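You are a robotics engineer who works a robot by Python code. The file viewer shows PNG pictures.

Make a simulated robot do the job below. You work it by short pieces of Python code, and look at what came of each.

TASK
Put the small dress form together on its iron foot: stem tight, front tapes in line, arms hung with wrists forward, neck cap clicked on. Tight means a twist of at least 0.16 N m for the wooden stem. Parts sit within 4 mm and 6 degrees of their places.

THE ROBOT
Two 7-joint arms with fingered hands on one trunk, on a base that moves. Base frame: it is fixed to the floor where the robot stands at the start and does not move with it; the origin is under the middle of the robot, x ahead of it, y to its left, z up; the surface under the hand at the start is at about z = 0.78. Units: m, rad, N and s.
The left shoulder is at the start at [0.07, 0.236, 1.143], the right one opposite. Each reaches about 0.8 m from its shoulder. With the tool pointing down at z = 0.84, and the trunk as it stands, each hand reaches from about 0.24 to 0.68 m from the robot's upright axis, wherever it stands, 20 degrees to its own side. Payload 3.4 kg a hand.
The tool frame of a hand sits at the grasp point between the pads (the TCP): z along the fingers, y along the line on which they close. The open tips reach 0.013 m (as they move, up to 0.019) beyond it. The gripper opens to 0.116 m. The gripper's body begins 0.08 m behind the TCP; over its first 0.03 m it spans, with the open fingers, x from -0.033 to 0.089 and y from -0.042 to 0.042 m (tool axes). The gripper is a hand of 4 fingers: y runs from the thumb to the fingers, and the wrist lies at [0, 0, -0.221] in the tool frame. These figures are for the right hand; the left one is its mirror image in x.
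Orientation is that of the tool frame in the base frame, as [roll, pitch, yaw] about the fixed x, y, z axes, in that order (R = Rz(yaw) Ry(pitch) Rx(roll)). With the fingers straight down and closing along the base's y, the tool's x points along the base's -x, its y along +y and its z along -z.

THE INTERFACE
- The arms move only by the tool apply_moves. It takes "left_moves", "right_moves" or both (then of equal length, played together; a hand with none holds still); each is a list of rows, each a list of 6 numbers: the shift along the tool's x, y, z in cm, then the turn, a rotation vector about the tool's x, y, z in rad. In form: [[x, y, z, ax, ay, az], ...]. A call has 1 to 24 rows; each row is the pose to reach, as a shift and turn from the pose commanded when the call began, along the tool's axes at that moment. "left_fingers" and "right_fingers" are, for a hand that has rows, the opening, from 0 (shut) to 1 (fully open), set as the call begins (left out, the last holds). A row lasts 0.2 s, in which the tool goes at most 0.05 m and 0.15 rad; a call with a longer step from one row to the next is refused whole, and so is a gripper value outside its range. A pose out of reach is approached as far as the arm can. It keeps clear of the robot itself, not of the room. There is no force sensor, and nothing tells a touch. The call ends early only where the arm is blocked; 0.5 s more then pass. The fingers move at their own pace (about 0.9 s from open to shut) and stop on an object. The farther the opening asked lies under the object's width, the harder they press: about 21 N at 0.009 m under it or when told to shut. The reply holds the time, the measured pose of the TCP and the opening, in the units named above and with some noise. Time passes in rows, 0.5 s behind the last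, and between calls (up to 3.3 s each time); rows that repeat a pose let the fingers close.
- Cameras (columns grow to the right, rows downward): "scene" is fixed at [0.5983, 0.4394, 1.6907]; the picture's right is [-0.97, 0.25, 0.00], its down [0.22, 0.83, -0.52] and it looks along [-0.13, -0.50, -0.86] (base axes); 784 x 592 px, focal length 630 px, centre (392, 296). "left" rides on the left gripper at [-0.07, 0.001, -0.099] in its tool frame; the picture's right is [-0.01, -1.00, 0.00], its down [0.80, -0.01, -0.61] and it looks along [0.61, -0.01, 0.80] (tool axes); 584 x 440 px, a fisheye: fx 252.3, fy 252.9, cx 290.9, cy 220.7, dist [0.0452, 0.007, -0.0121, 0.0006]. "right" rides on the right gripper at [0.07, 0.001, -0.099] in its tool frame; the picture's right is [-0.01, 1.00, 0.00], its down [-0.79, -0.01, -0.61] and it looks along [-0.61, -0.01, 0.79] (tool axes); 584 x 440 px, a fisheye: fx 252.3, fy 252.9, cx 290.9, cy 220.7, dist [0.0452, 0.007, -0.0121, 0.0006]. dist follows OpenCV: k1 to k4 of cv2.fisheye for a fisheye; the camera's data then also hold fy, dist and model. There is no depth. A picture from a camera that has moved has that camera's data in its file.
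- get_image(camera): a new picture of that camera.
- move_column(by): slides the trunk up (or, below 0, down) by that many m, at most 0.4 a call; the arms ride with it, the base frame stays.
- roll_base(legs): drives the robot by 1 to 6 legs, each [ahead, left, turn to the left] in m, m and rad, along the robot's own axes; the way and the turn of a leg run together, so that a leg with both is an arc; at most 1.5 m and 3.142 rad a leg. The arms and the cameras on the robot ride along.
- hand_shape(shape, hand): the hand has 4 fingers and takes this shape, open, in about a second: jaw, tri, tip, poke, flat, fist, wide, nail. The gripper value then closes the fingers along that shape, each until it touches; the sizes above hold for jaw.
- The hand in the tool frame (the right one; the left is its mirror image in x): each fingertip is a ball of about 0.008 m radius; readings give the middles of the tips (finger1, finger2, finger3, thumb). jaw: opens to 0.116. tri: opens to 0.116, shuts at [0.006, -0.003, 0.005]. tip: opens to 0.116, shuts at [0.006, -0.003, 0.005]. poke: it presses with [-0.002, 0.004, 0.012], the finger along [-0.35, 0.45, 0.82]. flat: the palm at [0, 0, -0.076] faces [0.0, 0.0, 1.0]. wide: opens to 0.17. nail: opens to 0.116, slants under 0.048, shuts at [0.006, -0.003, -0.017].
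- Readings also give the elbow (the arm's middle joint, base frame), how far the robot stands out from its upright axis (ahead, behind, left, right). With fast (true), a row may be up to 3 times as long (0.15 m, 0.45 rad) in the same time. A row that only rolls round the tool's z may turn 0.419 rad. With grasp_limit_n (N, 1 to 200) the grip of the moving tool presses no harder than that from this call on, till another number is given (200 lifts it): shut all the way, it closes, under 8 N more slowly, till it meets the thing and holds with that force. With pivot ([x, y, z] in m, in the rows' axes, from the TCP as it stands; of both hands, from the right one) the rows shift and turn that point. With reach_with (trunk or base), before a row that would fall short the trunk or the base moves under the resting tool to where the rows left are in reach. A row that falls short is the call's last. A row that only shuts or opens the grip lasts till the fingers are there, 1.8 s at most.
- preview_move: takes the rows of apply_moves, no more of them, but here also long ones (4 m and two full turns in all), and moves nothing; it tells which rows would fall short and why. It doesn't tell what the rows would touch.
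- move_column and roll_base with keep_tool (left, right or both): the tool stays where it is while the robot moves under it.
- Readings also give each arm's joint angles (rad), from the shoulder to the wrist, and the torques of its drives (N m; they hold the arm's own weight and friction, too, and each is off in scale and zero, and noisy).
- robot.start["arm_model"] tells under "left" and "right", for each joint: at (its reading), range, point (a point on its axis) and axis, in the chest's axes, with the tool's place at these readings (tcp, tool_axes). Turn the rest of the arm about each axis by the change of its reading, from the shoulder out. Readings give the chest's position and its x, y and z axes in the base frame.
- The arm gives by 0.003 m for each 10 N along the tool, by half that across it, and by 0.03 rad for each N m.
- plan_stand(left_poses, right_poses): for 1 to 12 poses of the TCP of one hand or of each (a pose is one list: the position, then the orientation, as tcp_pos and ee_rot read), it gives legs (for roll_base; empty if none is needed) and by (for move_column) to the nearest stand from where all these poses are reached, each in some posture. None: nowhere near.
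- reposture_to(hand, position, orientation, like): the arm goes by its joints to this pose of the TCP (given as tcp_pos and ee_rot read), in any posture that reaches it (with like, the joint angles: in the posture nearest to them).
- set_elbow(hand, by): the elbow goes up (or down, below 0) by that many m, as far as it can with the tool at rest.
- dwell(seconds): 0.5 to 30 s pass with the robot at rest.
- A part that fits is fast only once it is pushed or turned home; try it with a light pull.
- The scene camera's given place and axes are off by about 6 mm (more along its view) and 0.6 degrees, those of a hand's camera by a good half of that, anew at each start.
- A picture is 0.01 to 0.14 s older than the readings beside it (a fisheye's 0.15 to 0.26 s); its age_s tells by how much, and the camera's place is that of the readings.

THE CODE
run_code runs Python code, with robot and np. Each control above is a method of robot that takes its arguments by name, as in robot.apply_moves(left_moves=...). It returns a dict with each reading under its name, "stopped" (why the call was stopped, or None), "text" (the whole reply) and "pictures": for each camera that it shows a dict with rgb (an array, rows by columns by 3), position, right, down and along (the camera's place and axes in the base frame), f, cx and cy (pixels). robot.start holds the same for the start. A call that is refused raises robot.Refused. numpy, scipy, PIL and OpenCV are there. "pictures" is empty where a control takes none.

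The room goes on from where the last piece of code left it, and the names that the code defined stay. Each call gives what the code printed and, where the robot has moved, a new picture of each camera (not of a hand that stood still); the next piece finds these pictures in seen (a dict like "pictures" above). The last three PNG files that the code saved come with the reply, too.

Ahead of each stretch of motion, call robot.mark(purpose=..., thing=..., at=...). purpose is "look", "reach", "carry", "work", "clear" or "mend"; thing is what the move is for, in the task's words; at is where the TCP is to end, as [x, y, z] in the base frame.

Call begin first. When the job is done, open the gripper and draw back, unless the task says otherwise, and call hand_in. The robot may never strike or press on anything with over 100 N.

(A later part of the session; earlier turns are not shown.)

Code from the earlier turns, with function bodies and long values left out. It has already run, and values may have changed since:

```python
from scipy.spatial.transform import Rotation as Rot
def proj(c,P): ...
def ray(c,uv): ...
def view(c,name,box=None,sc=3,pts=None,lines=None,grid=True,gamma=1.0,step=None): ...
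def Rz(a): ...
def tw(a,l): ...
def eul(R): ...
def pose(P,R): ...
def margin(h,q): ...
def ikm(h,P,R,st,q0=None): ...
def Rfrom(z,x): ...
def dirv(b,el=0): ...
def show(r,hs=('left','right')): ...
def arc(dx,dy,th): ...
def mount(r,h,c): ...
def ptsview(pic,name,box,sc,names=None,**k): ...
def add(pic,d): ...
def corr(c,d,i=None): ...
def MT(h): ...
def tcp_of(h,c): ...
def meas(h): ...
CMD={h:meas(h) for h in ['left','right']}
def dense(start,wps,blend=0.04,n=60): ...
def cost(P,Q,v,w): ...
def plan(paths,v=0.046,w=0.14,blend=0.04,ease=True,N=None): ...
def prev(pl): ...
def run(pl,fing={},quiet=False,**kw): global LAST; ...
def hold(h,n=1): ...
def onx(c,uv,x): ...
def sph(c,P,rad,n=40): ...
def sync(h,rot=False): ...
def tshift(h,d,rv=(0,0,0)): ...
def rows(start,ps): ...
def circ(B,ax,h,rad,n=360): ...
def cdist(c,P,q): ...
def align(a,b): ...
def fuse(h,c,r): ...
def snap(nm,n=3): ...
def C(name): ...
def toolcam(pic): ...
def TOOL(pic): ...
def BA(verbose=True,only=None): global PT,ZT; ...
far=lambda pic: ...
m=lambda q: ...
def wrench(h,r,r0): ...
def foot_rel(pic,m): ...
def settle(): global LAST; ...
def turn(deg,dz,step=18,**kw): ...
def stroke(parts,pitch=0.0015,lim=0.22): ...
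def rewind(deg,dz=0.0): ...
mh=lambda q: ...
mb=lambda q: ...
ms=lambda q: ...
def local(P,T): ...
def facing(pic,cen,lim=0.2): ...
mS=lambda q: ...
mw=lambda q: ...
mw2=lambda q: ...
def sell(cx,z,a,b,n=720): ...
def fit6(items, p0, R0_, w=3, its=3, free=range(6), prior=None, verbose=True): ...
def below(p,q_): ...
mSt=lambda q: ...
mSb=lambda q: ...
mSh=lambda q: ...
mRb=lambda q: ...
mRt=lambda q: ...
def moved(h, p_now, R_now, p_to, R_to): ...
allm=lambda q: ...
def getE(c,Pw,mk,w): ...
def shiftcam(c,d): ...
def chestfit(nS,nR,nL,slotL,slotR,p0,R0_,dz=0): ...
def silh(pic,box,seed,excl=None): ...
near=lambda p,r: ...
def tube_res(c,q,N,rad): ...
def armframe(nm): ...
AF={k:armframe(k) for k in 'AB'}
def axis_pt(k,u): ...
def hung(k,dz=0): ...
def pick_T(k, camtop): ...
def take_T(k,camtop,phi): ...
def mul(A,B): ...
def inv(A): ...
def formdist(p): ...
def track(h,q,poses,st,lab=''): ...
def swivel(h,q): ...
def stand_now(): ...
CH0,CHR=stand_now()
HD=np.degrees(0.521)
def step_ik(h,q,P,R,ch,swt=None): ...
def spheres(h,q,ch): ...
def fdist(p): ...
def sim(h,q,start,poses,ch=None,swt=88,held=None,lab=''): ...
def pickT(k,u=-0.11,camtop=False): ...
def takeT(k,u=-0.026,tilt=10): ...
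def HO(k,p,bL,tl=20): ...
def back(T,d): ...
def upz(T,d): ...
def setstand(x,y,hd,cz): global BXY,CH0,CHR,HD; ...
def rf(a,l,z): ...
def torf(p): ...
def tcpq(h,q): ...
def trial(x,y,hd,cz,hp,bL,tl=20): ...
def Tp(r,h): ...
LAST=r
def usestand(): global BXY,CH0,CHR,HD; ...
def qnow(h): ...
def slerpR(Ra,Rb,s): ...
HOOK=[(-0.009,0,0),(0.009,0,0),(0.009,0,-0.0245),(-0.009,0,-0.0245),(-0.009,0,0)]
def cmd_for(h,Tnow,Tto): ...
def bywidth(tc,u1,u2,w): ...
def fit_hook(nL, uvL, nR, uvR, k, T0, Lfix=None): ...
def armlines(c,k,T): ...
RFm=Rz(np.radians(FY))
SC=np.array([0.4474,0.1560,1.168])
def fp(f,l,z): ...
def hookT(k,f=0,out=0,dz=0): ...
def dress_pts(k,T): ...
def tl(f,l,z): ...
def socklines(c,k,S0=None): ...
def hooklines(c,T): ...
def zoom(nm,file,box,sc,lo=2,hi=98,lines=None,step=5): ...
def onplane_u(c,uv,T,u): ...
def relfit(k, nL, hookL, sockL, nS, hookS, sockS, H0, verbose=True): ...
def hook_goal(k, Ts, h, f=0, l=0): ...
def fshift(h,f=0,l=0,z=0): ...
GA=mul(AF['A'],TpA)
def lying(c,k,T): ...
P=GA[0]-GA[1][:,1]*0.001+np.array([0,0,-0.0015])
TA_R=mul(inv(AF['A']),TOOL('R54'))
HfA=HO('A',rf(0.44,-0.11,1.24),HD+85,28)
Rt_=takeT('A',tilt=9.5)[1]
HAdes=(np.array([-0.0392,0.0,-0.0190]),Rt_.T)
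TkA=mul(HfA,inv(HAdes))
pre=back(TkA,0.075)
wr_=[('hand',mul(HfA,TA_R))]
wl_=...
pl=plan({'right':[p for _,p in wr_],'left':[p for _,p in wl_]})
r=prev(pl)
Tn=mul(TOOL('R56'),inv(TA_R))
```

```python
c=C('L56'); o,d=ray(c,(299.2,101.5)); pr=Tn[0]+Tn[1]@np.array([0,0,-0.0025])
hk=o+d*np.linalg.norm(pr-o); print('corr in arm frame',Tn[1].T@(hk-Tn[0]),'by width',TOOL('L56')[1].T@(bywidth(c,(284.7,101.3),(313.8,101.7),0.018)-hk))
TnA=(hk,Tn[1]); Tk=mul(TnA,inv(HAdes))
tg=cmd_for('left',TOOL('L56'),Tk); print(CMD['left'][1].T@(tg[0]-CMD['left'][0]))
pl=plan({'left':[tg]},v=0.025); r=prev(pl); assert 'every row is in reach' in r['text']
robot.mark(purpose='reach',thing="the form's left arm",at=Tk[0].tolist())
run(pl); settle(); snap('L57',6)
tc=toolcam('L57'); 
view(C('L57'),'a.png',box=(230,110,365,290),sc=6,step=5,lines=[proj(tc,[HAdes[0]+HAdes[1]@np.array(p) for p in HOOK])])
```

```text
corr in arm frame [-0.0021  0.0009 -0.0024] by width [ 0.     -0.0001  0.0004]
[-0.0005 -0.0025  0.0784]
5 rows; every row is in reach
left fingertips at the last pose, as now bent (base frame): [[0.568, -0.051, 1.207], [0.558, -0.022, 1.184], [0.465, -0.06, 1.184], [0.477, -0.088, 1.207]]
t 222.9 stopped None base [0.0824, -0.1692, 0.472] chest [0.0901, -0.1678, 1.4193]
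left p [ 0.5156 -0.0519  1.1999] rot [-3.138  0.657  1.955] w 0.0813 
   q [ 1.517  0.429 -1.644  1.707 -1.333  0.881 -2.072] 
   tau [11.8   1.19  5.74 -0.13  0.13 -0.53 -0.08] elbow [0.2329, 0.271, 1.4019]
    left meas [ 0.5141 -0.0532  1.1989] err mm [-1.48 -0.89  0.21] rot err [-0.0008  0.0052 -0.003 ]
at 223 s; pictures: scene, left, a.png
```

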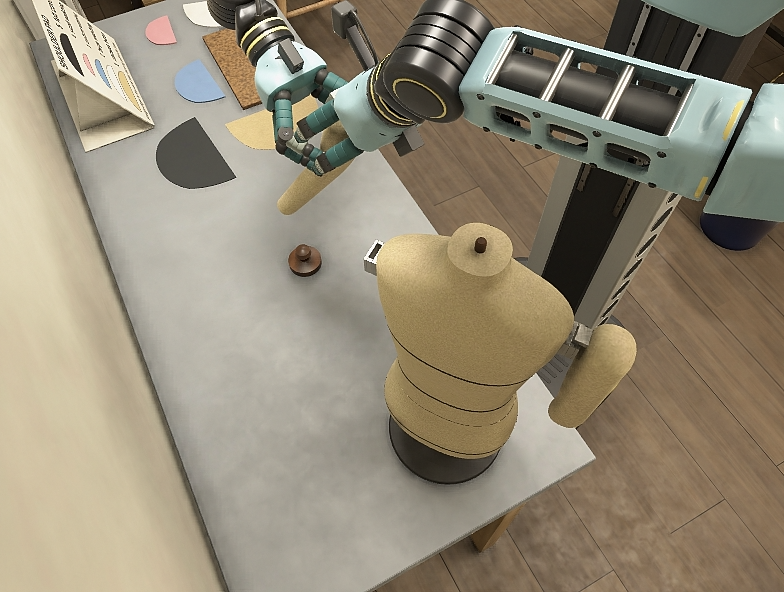

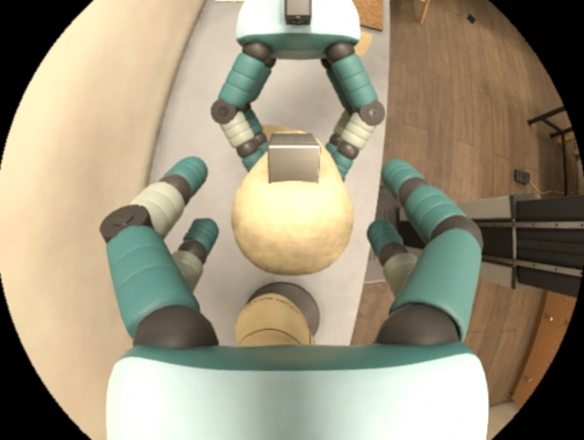

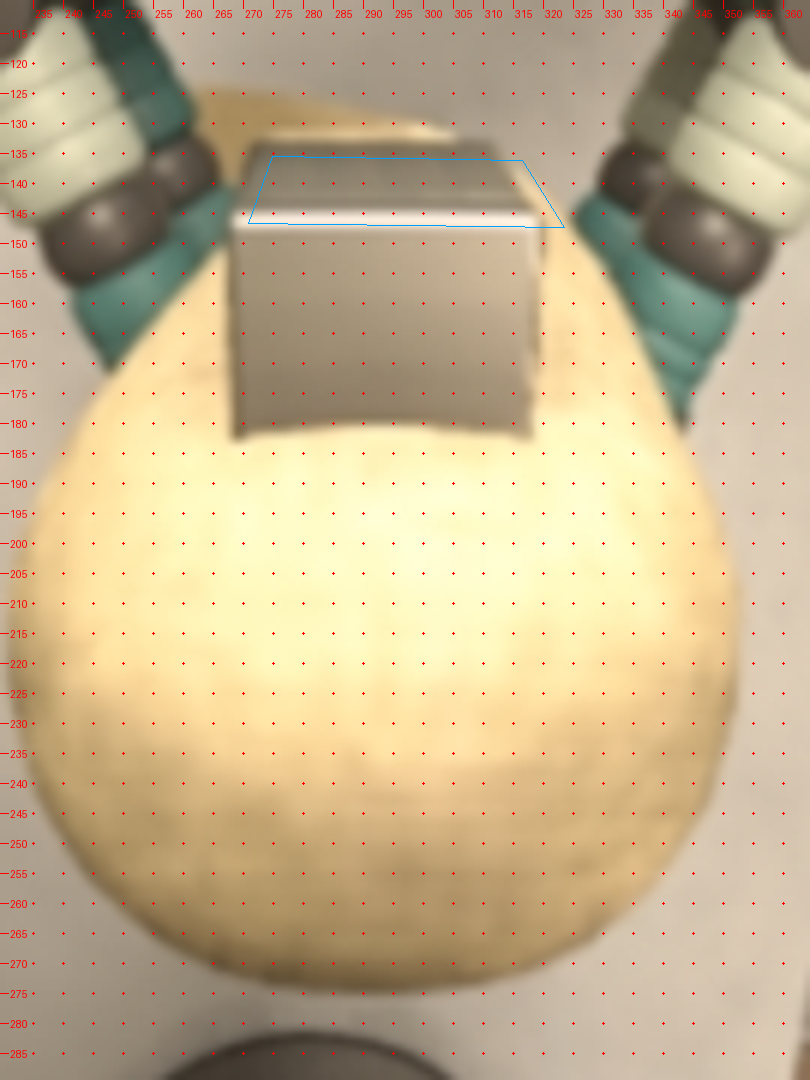

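```python
run(hold('left',1),{'left':0.0}); settle(); snap('L58',4); snap('R58',3)
print(LAST['left_fingertips'],LAST['left_width'],LAST['right_fingertips'])
view(C('L58'),'a.png',box=(170,60,410,300),sc=4)
```

```text
t 225.6 stopped None base [0.0824, -0.1692, 0.472] chest [0.09, -0.1676, 1.4193]
left p [ 0.5154 -0.0516  1.2   ] rot [-3.138  0.659  1.955] w 0.0388 
   q [ 1.517  0.429 -1.642  1.707 -1.333  0.881 -2.072] 
   tau [12.    0.84  5.52  0.12  0.11 -0.39 -0.02] elbow [0.2326, 0.2729, 1.4043]
    left meas [ 0.514  -0.0529  1.199 ] err mm [-1.59 -0.61  0.32] rot err [-0.0018  0.0044 -0.0027]
[[-0.019, 0.0262, 0.0039], [0.0188, 0.0195, 0.0039], [0.0189, -0.0206, 0.0042], [-0.0188, -0.0272, 0.0041]] 0.0363 [[0.0191, 0.026, 0.0037], [-0.0187, 0.0268, 0.0043], [-0.0188, -0.0271, 0.0045], [0.0177, -0.0245, 0.0039]]
at 226 s; pictures: scene, left, a.png
```

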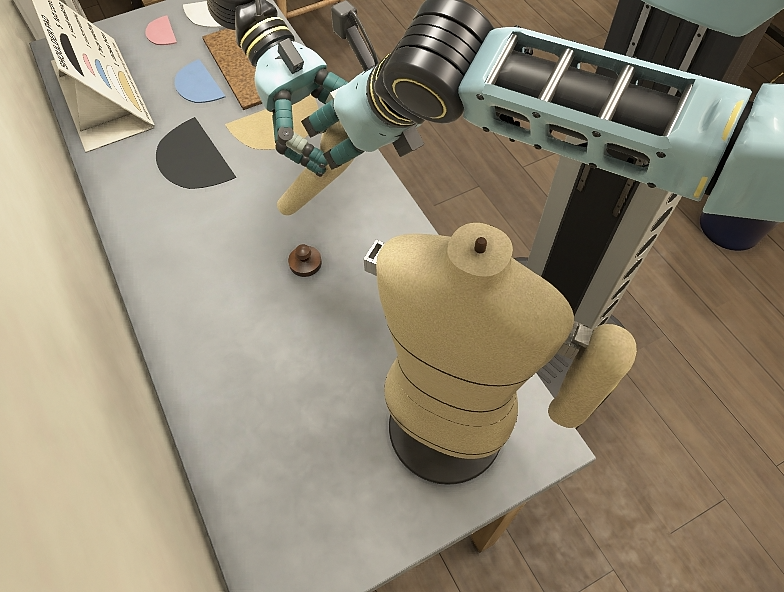

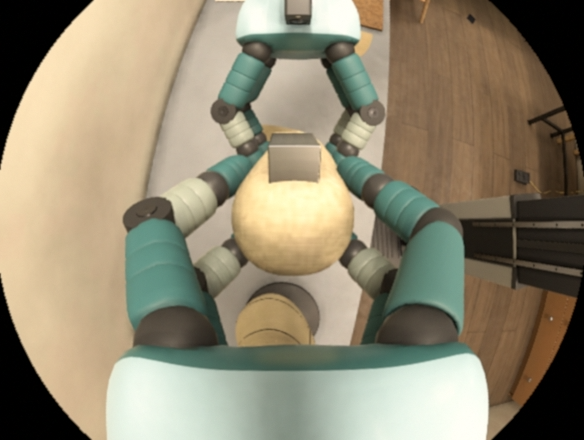

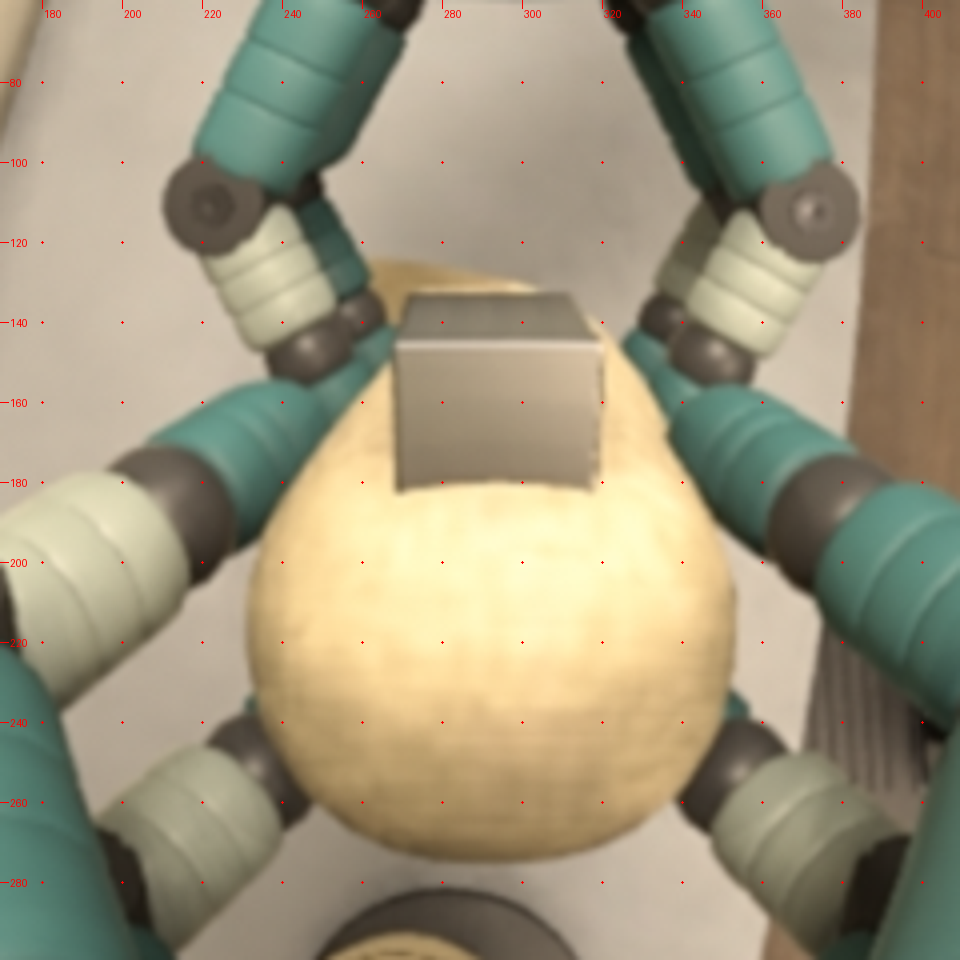

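```python
tg=back(CMD['right'],0.06)
robot.mark(purpose='clear',thing="the form's left arm",at=tg[0].tolist())
run(hold('right',1),{'right':0.62},quiet=True)
run(plan({'right':[tg]},v=0.035)); settle(); snap('L59',6); snap('R59',6); snap('S59',4)
print(LAST['left_fingertips'],LAST['left_width'])
zoom('L59','a.png',(245,110,340,200),11,1,95)
view(C('R59'),'b.png',box=(230,230,350,330),sc=9,step=5)
```

```text
t 228.3 stopped None base [0.0824, -0.1692, 0.472] chest [0.0899, -0.1679, 1.4193]
right p [ 0.5492 -0.1434  1.1569] rot [ 3.064  1.079 -1.27 ] w 0.072 
   q [ 1.037  1.356 -1.466  1.84  -0.572  0.876 -0.051] 
   tau [ 7.22  3.72  6.24  1.05  0.77 -0.1  -0.07] elbow [0.4416, -0.5423, 1.3809]
    right meas [ 0.5478 -0.1435  1.1568] err mm [ 1.48 -2.58  0.23] rot err [-0.0024 -0.0031 -0.0016]
[[-0.019, 0.0262, 0.0039], [0.0188, 0.0195, 0.0039], [0.0186, -0.0205, 0.0038], [-0.0188, -0.0272, 0.0041]] 0.0363
at 229 s; pictures: scene, right, a.png, b.png
```

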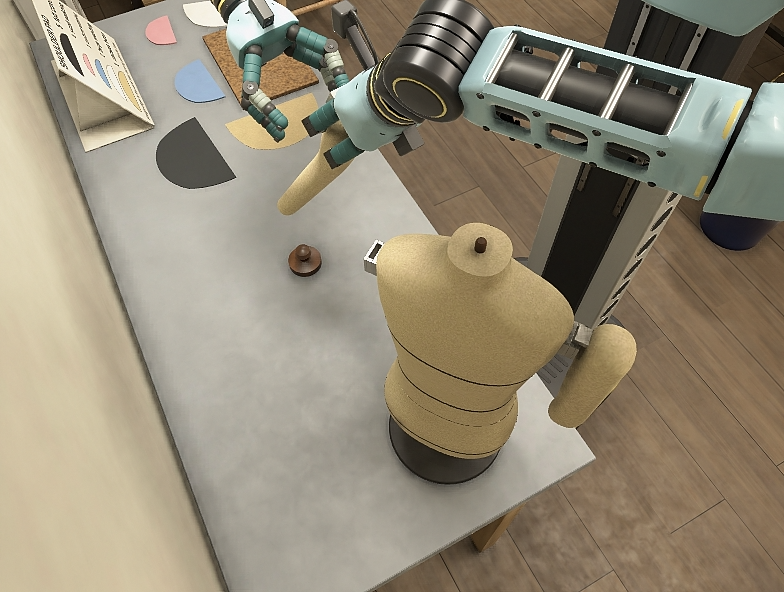

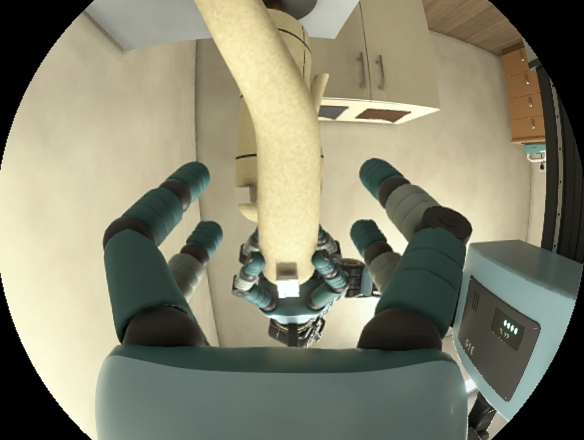

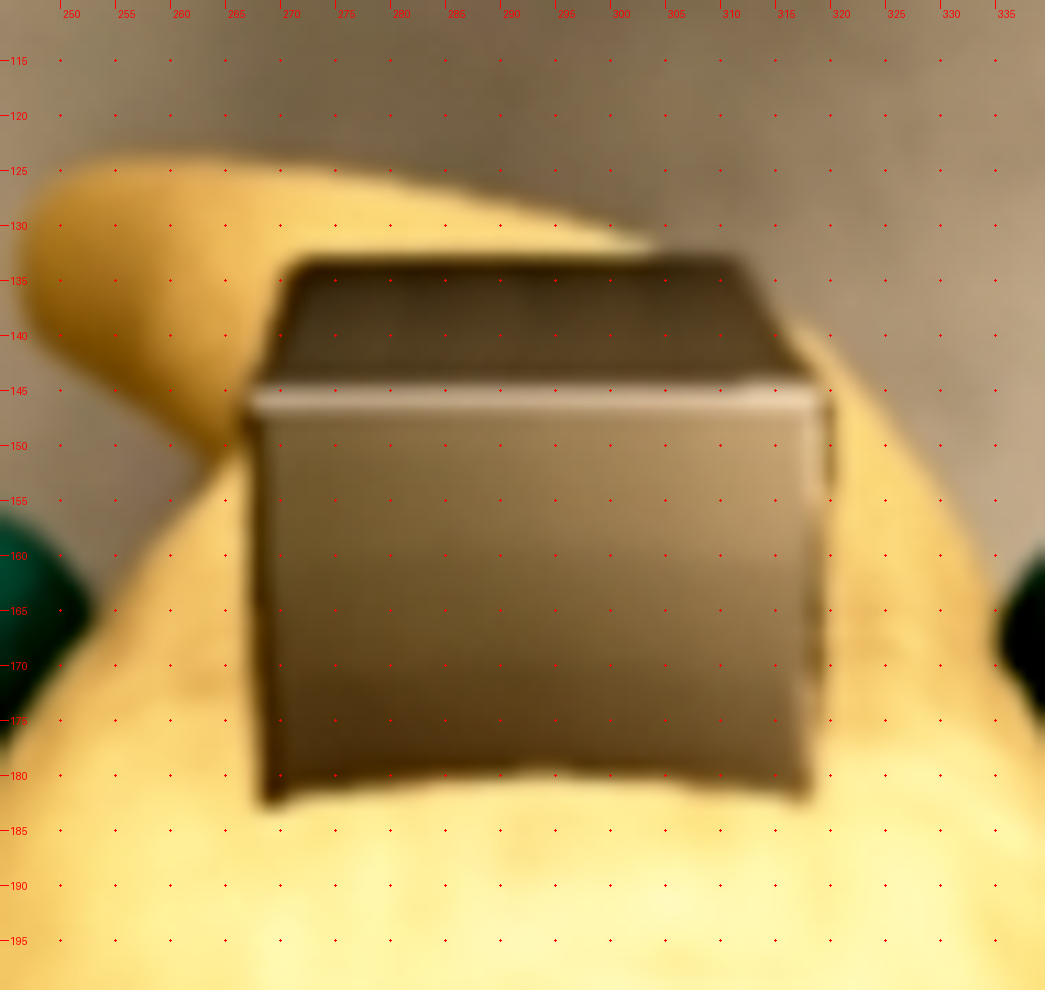

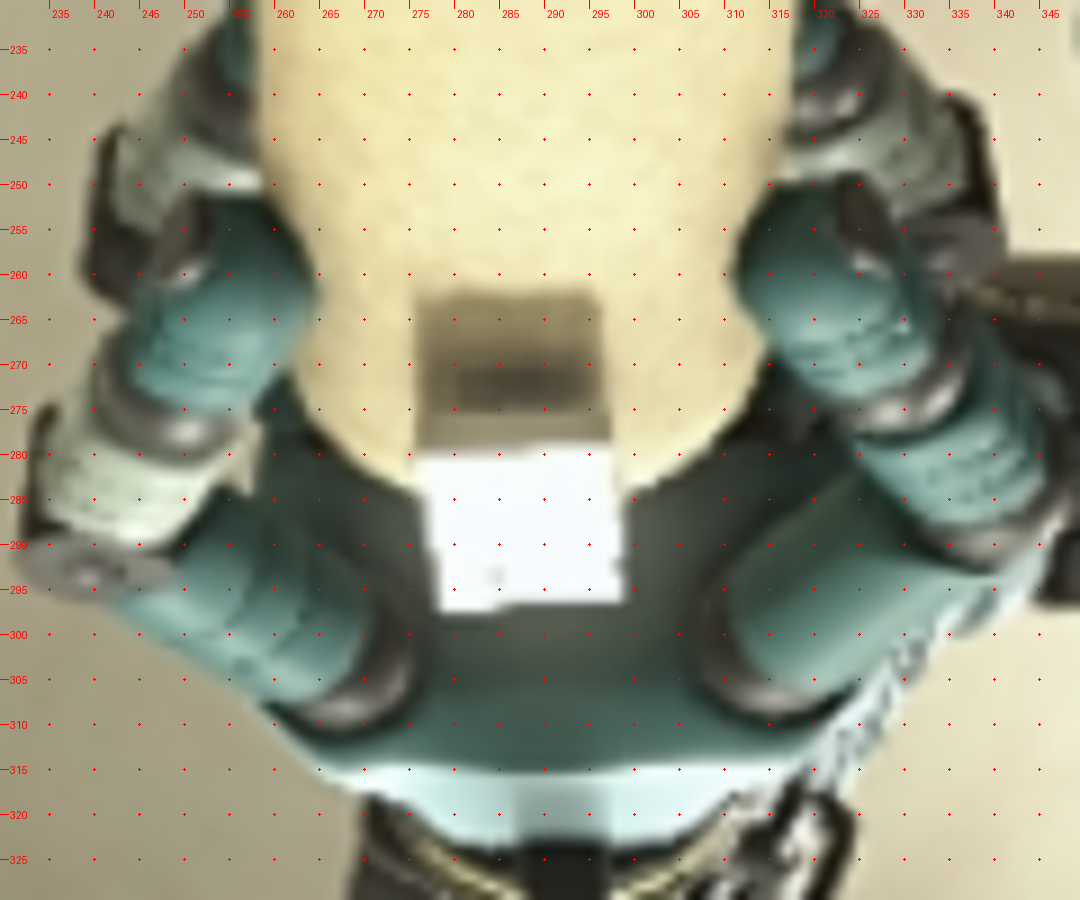

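```python
usestand()
T0=mul(TOOL('L59'),HAdes)
HA_,Lh=fit_hook('L59',[(267.3,144.5),(319.8,144.5),(271,132.8),(311.7,132.8)],'R59',[(278.2,297.7),(299,296.4),(275.8,279.8),(297.5,278.7)],'A',T0)
print(HA_,Lh)
cL=C('L59'); Tw=mul(TOOL('L59'),HA_)
JA1=onplane_u(cL,(268.2,182.8),Tw,0); JA2=onplane_u(cL,(318.2,182.3),Tw,0); WRA=onplane_u(cL,(257,134.5),Tw,-0.255); print(JA1,JA2,WRA)
TA_L=inv(HA_)
ball=dress_pts('A',Tw)[0][0]; print('ball in form coords',RFm.T@(ball-SC), 'front bearing',np.degrees(np.arctan2(Tw[1][1,0],Tw[1][0,0])))
def tb(f,l,z,yaw,R=None):
    R=Rz(np.radians(yaw)) if R is None else R
    return mul((fp(f,l,z)-R@np.array([0,0.035,-0.010]),R),TA_L)
wl_=[('v1',tb(0.085,0.205,1.215,75)),('v2',tb(0.04,0.205,1.21,140)),('v3',tb(0.01,0.18,1.208,200)),('hover',mul(hookT('A',out=0.005,dz=0.036),TA_L))]
for sw in (75,95): sim('left',qnow('left'),CMD['left'],wl_,held=('A',TA_L),swt=sw)
pl=plan({'left':[p for _,p in wl_]},v=0.04,w=0.19,blend=0.02); print(len(pl['left']))
r=robot.preview_move(left_moves=rows(CMD['left'],pl['left'])); print(r['text'])
SR=spheres('right',qnow('right'),CH0)
for T in pl['left']:
    Td=mul(T,HA_); D=dress_pts('A',Td); cam=T[0]+T[1]@[-0.07,0,-0.1]
    print((RFm.T@(Td[0]-SC)).round(3),'form',round(min(fdist(p)-r_ for p,r_,_ in D),3),'cam',round(fdist(cam)-0.025,3),'right hand',round(min(np.linalg.norm(p-c_)-r_-rr for p,r_,_ in D+[(cam,0.025,0)] for c_,rr,_ in SR),3))
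```

```text
fit [ 0.0015 -0.0003  0.0001 -0.0063 -0.0226  0.0145  0.0252 -0.0004 -0.0003  0.0024] res 1.84
(array([-0.04  ,  0.0013, -0.0186]), array([[ 0.0002,  0.9885, -0.151 ],
       [ 0.9997, -0.0037, -0.0233],
       [-0.0236, -0.151 , -0.9883]])) 0.02518566979103124
[0.009 0.014 0.   ] [-0.0091  0.0139  0.    ] [ 0.0396  0.0385 -0.255 ]
ball in form coords [0.1065 0.1853 0.0448] front bearing 22.54975391385486
   l v1        err 0.000 0.00 marg 0.43 j6 form 0.084 fore wall 0.23 dress form 0.076 ahead 0.41 low 0.944 q [ 1.41  0.03 -1.38  1.39 -1.83  1.58 -0.98] sw 76
   l v2        err 0.000 0.00 marg 0.30 j2 form 0.070 tip wall 0.20 dress form 0.052 ahead 0.44 low 0.940 q [ 1.41 -0.1  -1.37  1.13 -1.96  1.68  0.01] sw 75
   l v3        err 0.000 0.00 marg 0.23 j2 form 0.055 tip wall 0.20 dress form 0.048 ahead 0.47 low 0.938 q [ 1.44 -0.17 -1.35  0.87 -1.94  1.77  0.87] sw 74
   l hover     err 0.000 0.00 marg 0.20 j6 form 0.037 tip wall 0.20 dress form 0.023 ahead 0.47 low 0.928 q [ 1.41 -0.05 -1.35  0.96 -1.89  1.81  1.34] sw 74
   l v1        err 0.000 0.00 marg 0.44 j2 form 0.085 hand wall 0.23 dress form 0.076 ahead 0.41 low 0.944 q [ 1.65  0.04 -1.66  1.39 -1.55  1.36 -0.95] sw 97
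   l v2        err 0.000 0.00 marg 0.31 j2 form 0.070 tip wall 0.20 dress form 0.052 ahead 0.44 low 0.940 q [ 1.61 -0.09 -1.65  1.13 -1.65  1.5   0.05] sw 95
   l v3        err 0.000 0.00 marg 0.24 j2 form 0.055 tip wall 0.20 dress form 0.048 ahead 0.47 low 0.938 q [ 1.6  -0.16 -1.65  0.87 -1.61  1.63  0.9 ] sw 95
   l hover     err 0.000 0.00 marg 0.26 j2 form 0.037 tip wall 0.20 dress form 0.023 ahead 0.47 low 0.928 q [ 1.58 -0.04 -1.65  0.96 -1.57  1.65  1.36] sw 95
21
every row is in reach
left fingertips at the last pose, as now bent (base frame): [[0.525, 0.054, 1.183], [0.558, 0.034, 1.177], [0.584, 0.063, 1.178], [0.561, 0.093, 1.184]]
[0.113 0.213 0.069] form 0.116 cam 0.18 right hand 0.037
[0.105 0.22  0.067] form 0.117 cam 0.185 right hand 0.038
[0.096 0.225 0.065] form 0.117 cam 0.19 right hand 0.04
[0.087 0.23  0.062] form 0.118 cam 0.193 right hand 0.043
[0.077 0.233 0.059] form 0.1 cam 0.193 right hand 0.047
[0.066 0.235 0.056] form 0.073 cam 0.192 right hand 0.051
[0.055 0.232 0.056] form 0.067 cam 0.185 right hand 0.053
[0.043 0.228 0.055] form 0.062 cam 0.178 right hand 0.056
[0.032 0.222 0.054] form 0.057 cam 0.17 right hand 0.06
[0.021 0.216 0.054] form 0.053 cam 0.162 right hand 0.065
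[0.013 0.209 0.053] form 0.051 cam 0.154 right hand 0.07
[0.006 0.2   0.052] form 0.049 cam 0.145 right hand 0.077
[0.001 0.191 0.052] form 0.048 cam 0.137 right hand 0.084
[-0.003  0.181  0.051] form 0.048 cam 0.129 right hand 0.091
[-0.005  0.171  0.051] form 0.048 cam 0.121 right hand 0.099
[-0.006  0.161  0.05 ] form 0.048 cam 0.111 right hand 0.106
[-0.005  0.152  0.05 ] form 0.05 cam 0.101 right hand 0.112
[-0.004  0.14   0.048] form 0.047 cam 0.088 right hand 0.121
[-0.003  0.125  0.045] form 0.04 cam 0.072 right hand 0.134
[-0.001  0.113  0.042] form 0.029 cam 0.061 right hand 0.143
[0.    0.108 0.04 ] form 0.023 cam 0.057 right hand 0.147
at 229 s; pictures: scene
```

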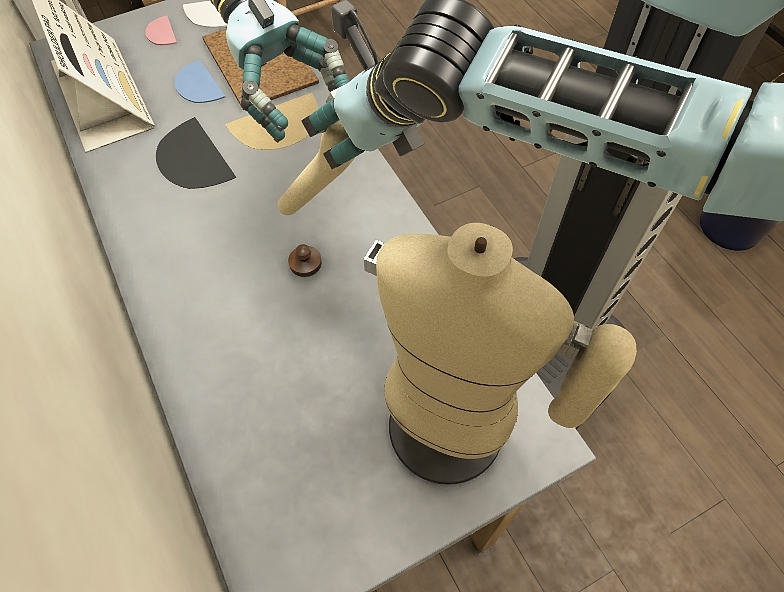

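```python
robot.mark(purpose='carry',thing="the form's left arm",at=mul(hookT('A'),TA_L)[0].tolist())
run(pl,fast=True); settle(); snap('L60',8); snap('S60',8); snap('R60',4)
Tw=mul(TOOL('L60'),HA_); print('hook in form coords',RFm.T@(Tw[0]-SC), Rot.from_matrix(RFm.T@Tw[1]).as_rotvec())
print(LAST['left_fingertips'])
zoom('L60','a.png',(240,100,340,195),10,1,88)
zoom('S60','b.png',(325,210,405,285),13,2,97)
view(C('R60'),'c.png',box=(150,0,450,330),sc=3,grid=False)
```

```text
t 233.6 stopped None base [0.0824, -0.1692, 0.472] chest [0.0906, -0.168, 1.4225]
left p [0.5579 0.0593 1.1851] rot [-3.121  0.154 -0.734] w 0.0353 
   q [ 1.77  -0.086 -1.995  0.979 -1.21   1.473  1.344] 
   tau [13.21  2.35  3.7  -2.75 -0.18  0.27 -0.09] elbow [0.3001, 0.1518, 1.4657]
    left meas [0.5561 0.0613 1.1832] err mm [-0.19  1.04 -0.9 ] rot err [ 0.0007  0.0038 -0.0014]
hook in form coords [-0.0008  0.1085  0.0406] [-0.0014 -0.0027 -0.003 ]
[[-0.019, 0.0262, 0.0039], [0.019, 0.0176, 0.0038], [0.0186, -0.0205, 0.0038], [-0.0188, -0.0272, 0.0041]]
at 234 s; pictures: scene, left, a.png, b.png, c.png
```

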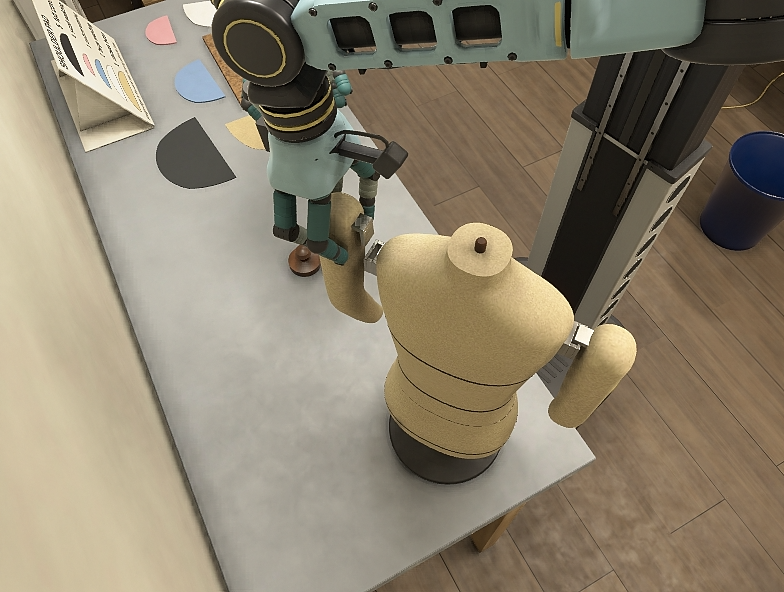

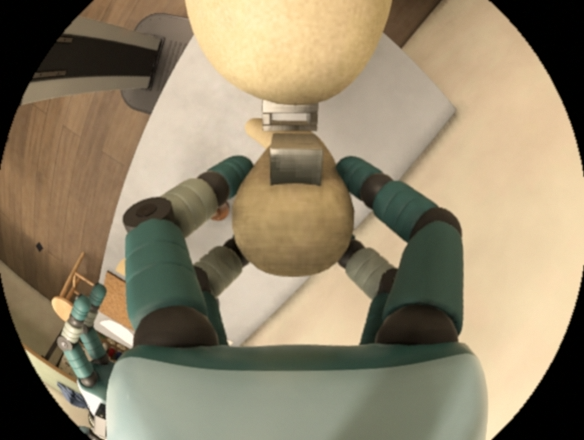

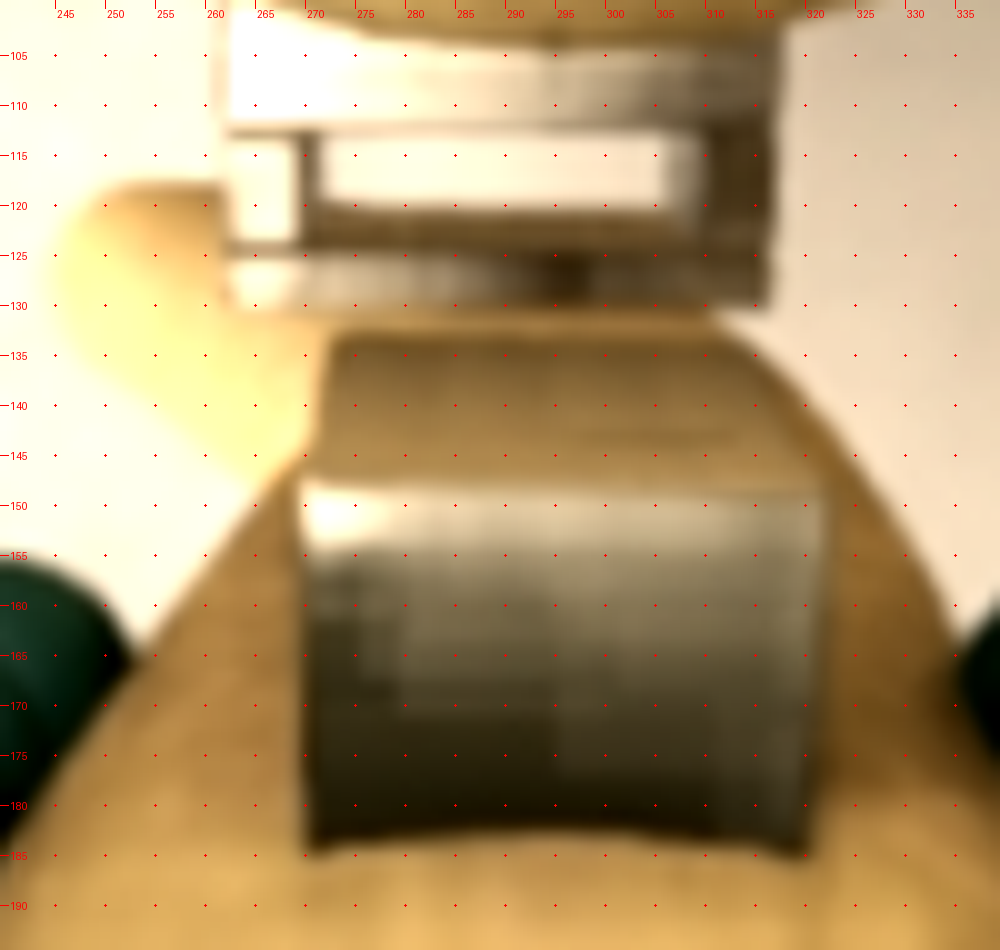

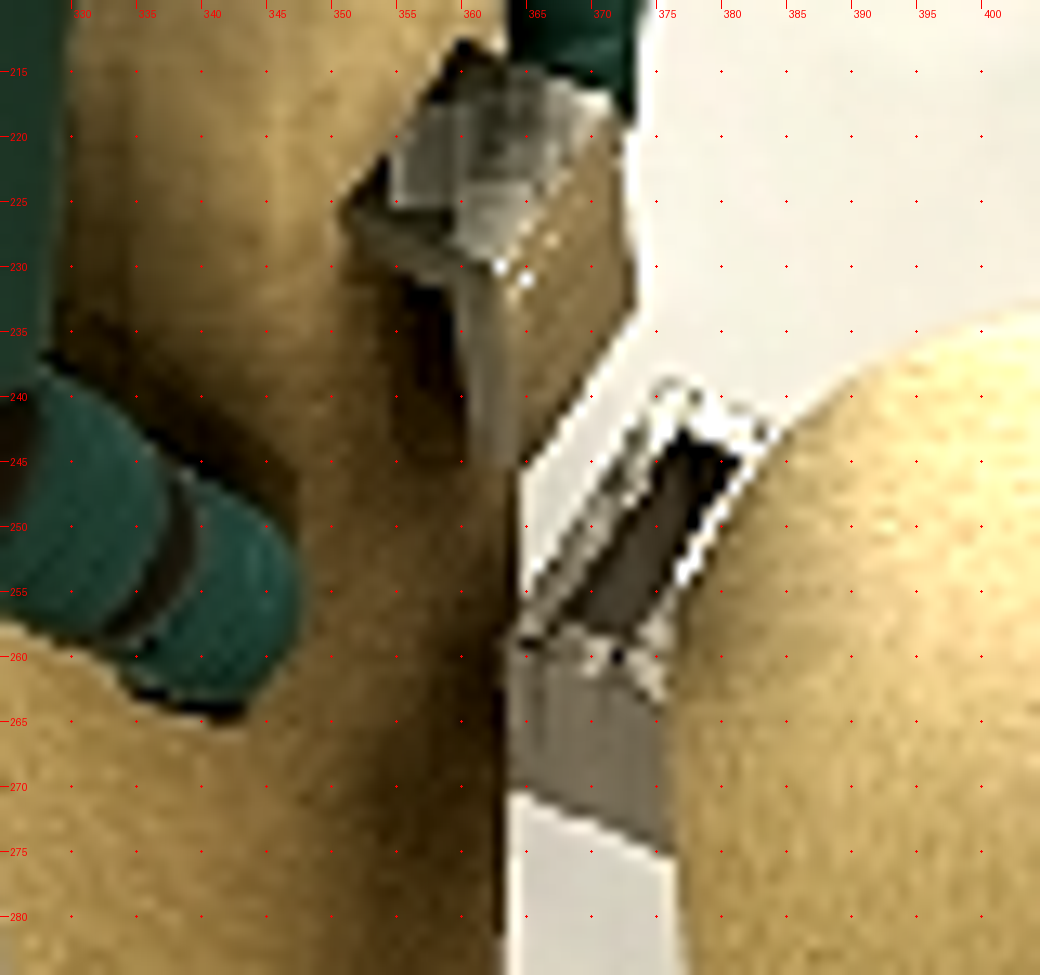

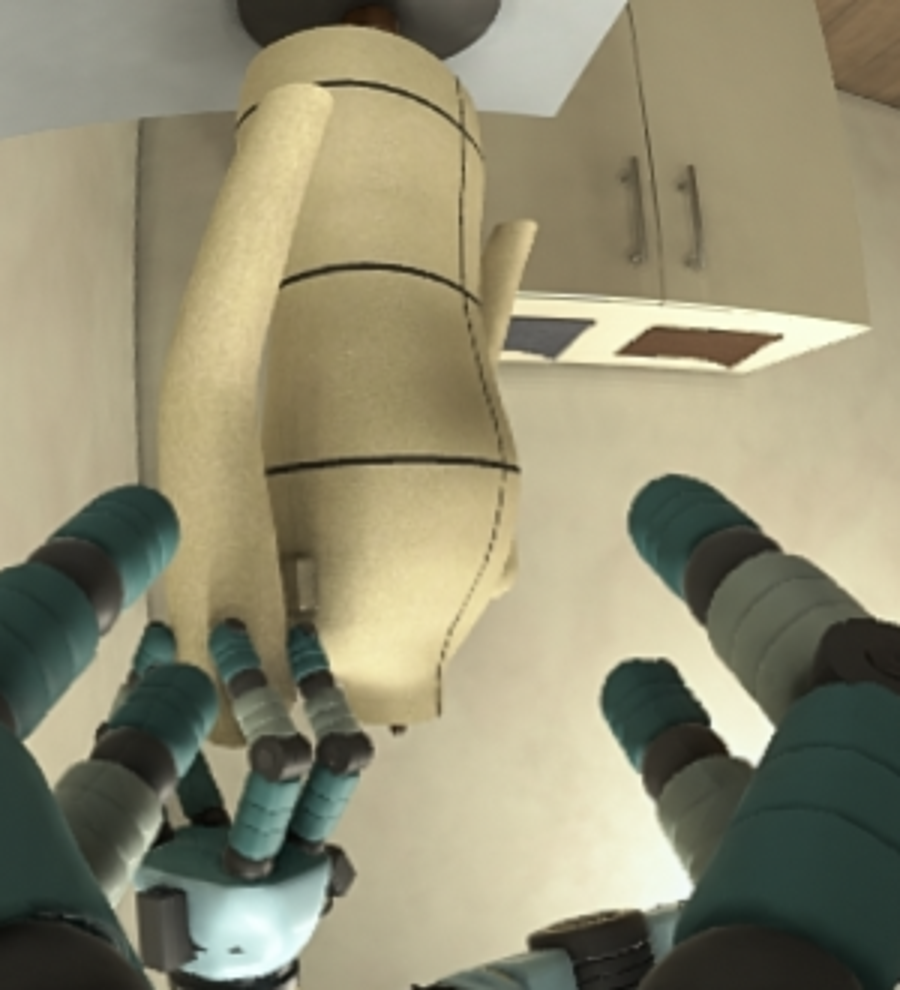

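```python
hookL=[((0.009,0,0),(269.4,147.3),0.5),((-0.009,0,0),(322,148),0.5),(JA1,(270.2,184.8),0.5),(JA2,(320.3,185.3),0.5),(WRA,(255.3,128.5),0.7),((0.009,0,-0.0245),(272.5,132.8),0.6),((-0.009,0,-0.0245),(313.3,133.3),0.8)]
sockL=[((0.010,-0.003),(269.3,112.7),0.6),((-0.010,-0.003),(309.7,112.4),0.6),((0.010,0.003),(269.3,124.3),0.5),((-0.010,0.003),(309.3,124.4),0.6),((0.0135,0.006),(262,130.3),0.6),((-0.0135,0.006),(316.4,130.5),0.5)]
hookS=[((0.009,0,0),(371.3,217),0.5),((-0.009,0,0),(362.7,230.3),0.5),((0.009,0,-0.0245),(373.5,232.7),0.5),((-0.009,0,-0.0245),(364.3,246),0.5)]
sockSA=[((0.0135,0.006),(375.7,238.7),0.6),((-0.0135,0.006),(362.9,258.4),0.6),((0.01,0.003),(377,242.3),0.6),((0.01,-0.003),(381.7,244.7),0.6),((-0.01,-0.003),(372.3,258.8),0.6),((-0.01,0.003),(367.8,256.7),0.6)]
rel,HA2,TsA=relfit('A','L60',hookL,sockL,'S60',hookS,sockSA,HA_)
print(HA2)
```

```text
x [ 0.0023 -0.0013  0.0018  0.0169  0.0318 -0.0112  0.0002 -0.0004 -0.0003 -0.0028  0.001  -0.0013  0.0013]
res [ 0.3 -0.2  0.5 -0.2 -0.1  0.7 -0.7 -0.6  0.3 -0.3 -0.6  0.7  0.8  0.7 -0.5 -0.7  0.1  0.1 -0.2 -0.   0.3  0.   0.5  0.1 -0.3 -0.1  0.8  0.  -0.3  0.9 -0.  -0.5  0.7 -0.1 -0.3 -0.2  0.  -0.1 -0.7
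 -0.2  0.2 -0.5  0.4  0.5 -0.9  0.3  0.5 -0.6  0.6  0.2  0.4 -0.1  0.1 -0.2 -0.1 -0.1]
tongue tip centre rel slot centre (front,left,up) mm [-1.3   6.5  18.66]  tilt deg [-2.09 -0.66 -0.65]
(array([-0.0391,  0.0004, -0.0193]), array([[-0.012 ,  0.9931, -0.1163],
       [ 0.9995,  0.0084, -0.032 ],
       [-0.0308, -0.1166, -0.9927]]))
at 234 s; pictures: none, as the robot has not moved
```

```python
TL=TOOL('L60')
tg=cmd_for('left',TL,mul(hook_goal('A',TsA,0.0045,0,0.0003),inv(HA2))); mid=cmd_for('left',TL,mul(hook_goal('A',TsA,0.013,0,0.0015),inv(HA2)))
print(tg[0]-CMD['left'][0])
run({'left':[mid,tg]}); settle(); snap('L61',8); snap('S61',8)
zoom('L61','a.png',(245,105,340,200),11,1,88)
zoom('S61','b.png',(335,215,405,280),15,2,97)
```

```text
[-0.0052  0.0035 -0.0129]
t 235.3 stopped None base [0.0824, -0.1692, 0.472] chest [0.0906, -0.168, 1.4225]
left p [0.552  0.062  1.1721] rot [-3.107  0.118 -0.716] w 0.0352 
   q [ 1.77  -0.026 -2.005  1.086 -1.234  1.4    1.401] 
   tau [13.83  2.23  3.82 -2.51 -0.12  0.24 -0.03] elbow [0.2969, 0.1668, 1.4668]
    left meas [0.5529 0.0641 1.1709] err mm [ 1.83  0.39 -0.34] rot err [0.0037 0.0039 0.0014]
at 236 s; pictures: scene, left, a.png, b.png
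```

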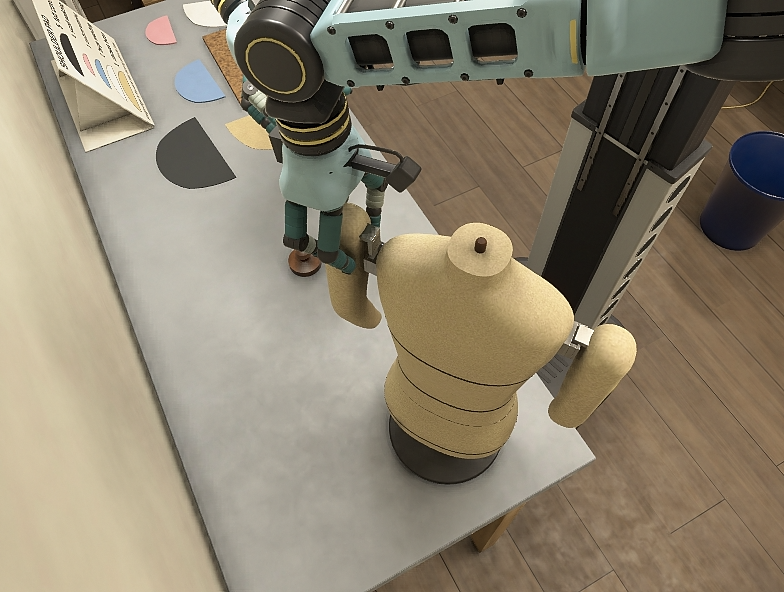

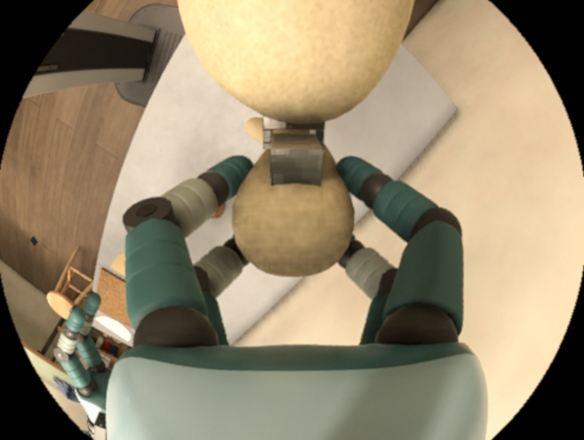

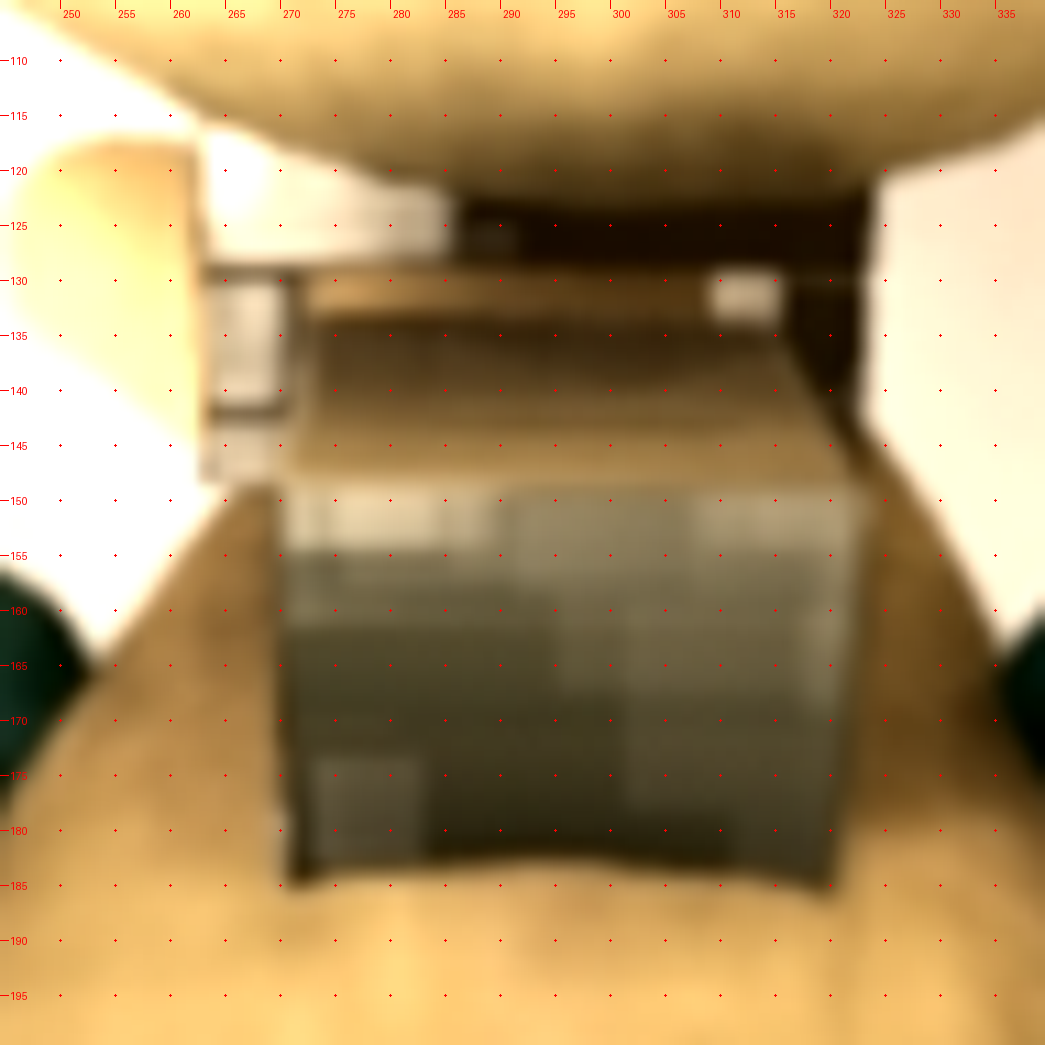

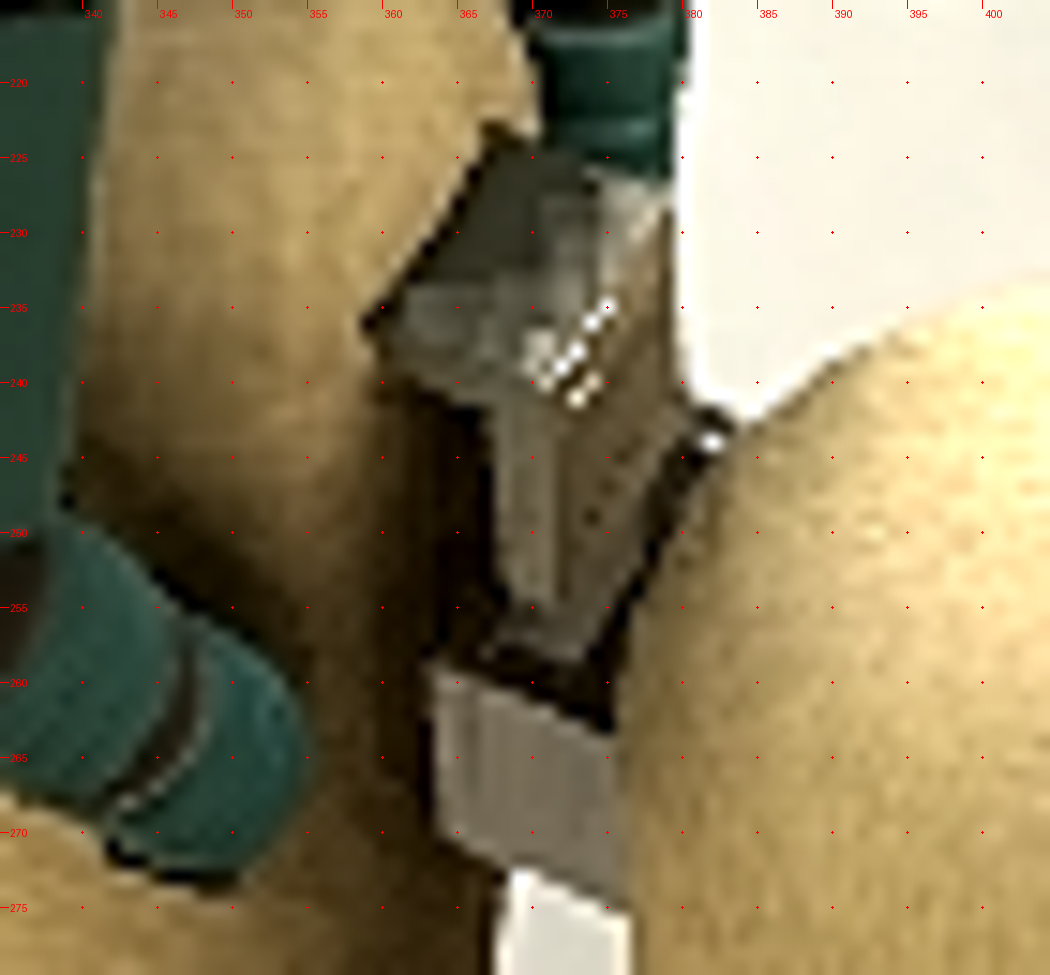

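```python
r0=LAST
run({'left':[fshift('left',0,0,-0.004),fshift('left',0,0,-0.0085),fshift('left',0,0,-0.013)]}); settle(); snap('L62',6); snap('S62',6)
print(wrench('left',LAST,r0))
zoom('L62','a.png',(245,105,340,200),11,1,88)
zoom('S62','b.png',(335,215,405,280),15,2,97)
```

```text
t 237.1 stopped None base [0.0824, -0.1692, 0.472] chest [0.0904, -0.1677, 1.4225]
left p [0.5536 0.0639 1.1597] rot [-3.107  0.118 -0.716] w 0.0352 
   q [ 1.745 -0.033 -2.016  1.073 -1.246  1.381  1.4  ] 
   tau [13.32  1.32  3.18 -2.85 -0.16  0.13 -0.08] elbow [0.2987, 0.1679, 1.4587]
    left meas [0.5524 0.0649 1.1588] err mm [1.32 1.11 0.54] rot err [0.0027 0.0051 0.0021]
[-0.2837  0.236   0.5348 -0.0355  0.0892 -0.1075]
at 238 s; pictures: scene, left, a.png, b.png
```

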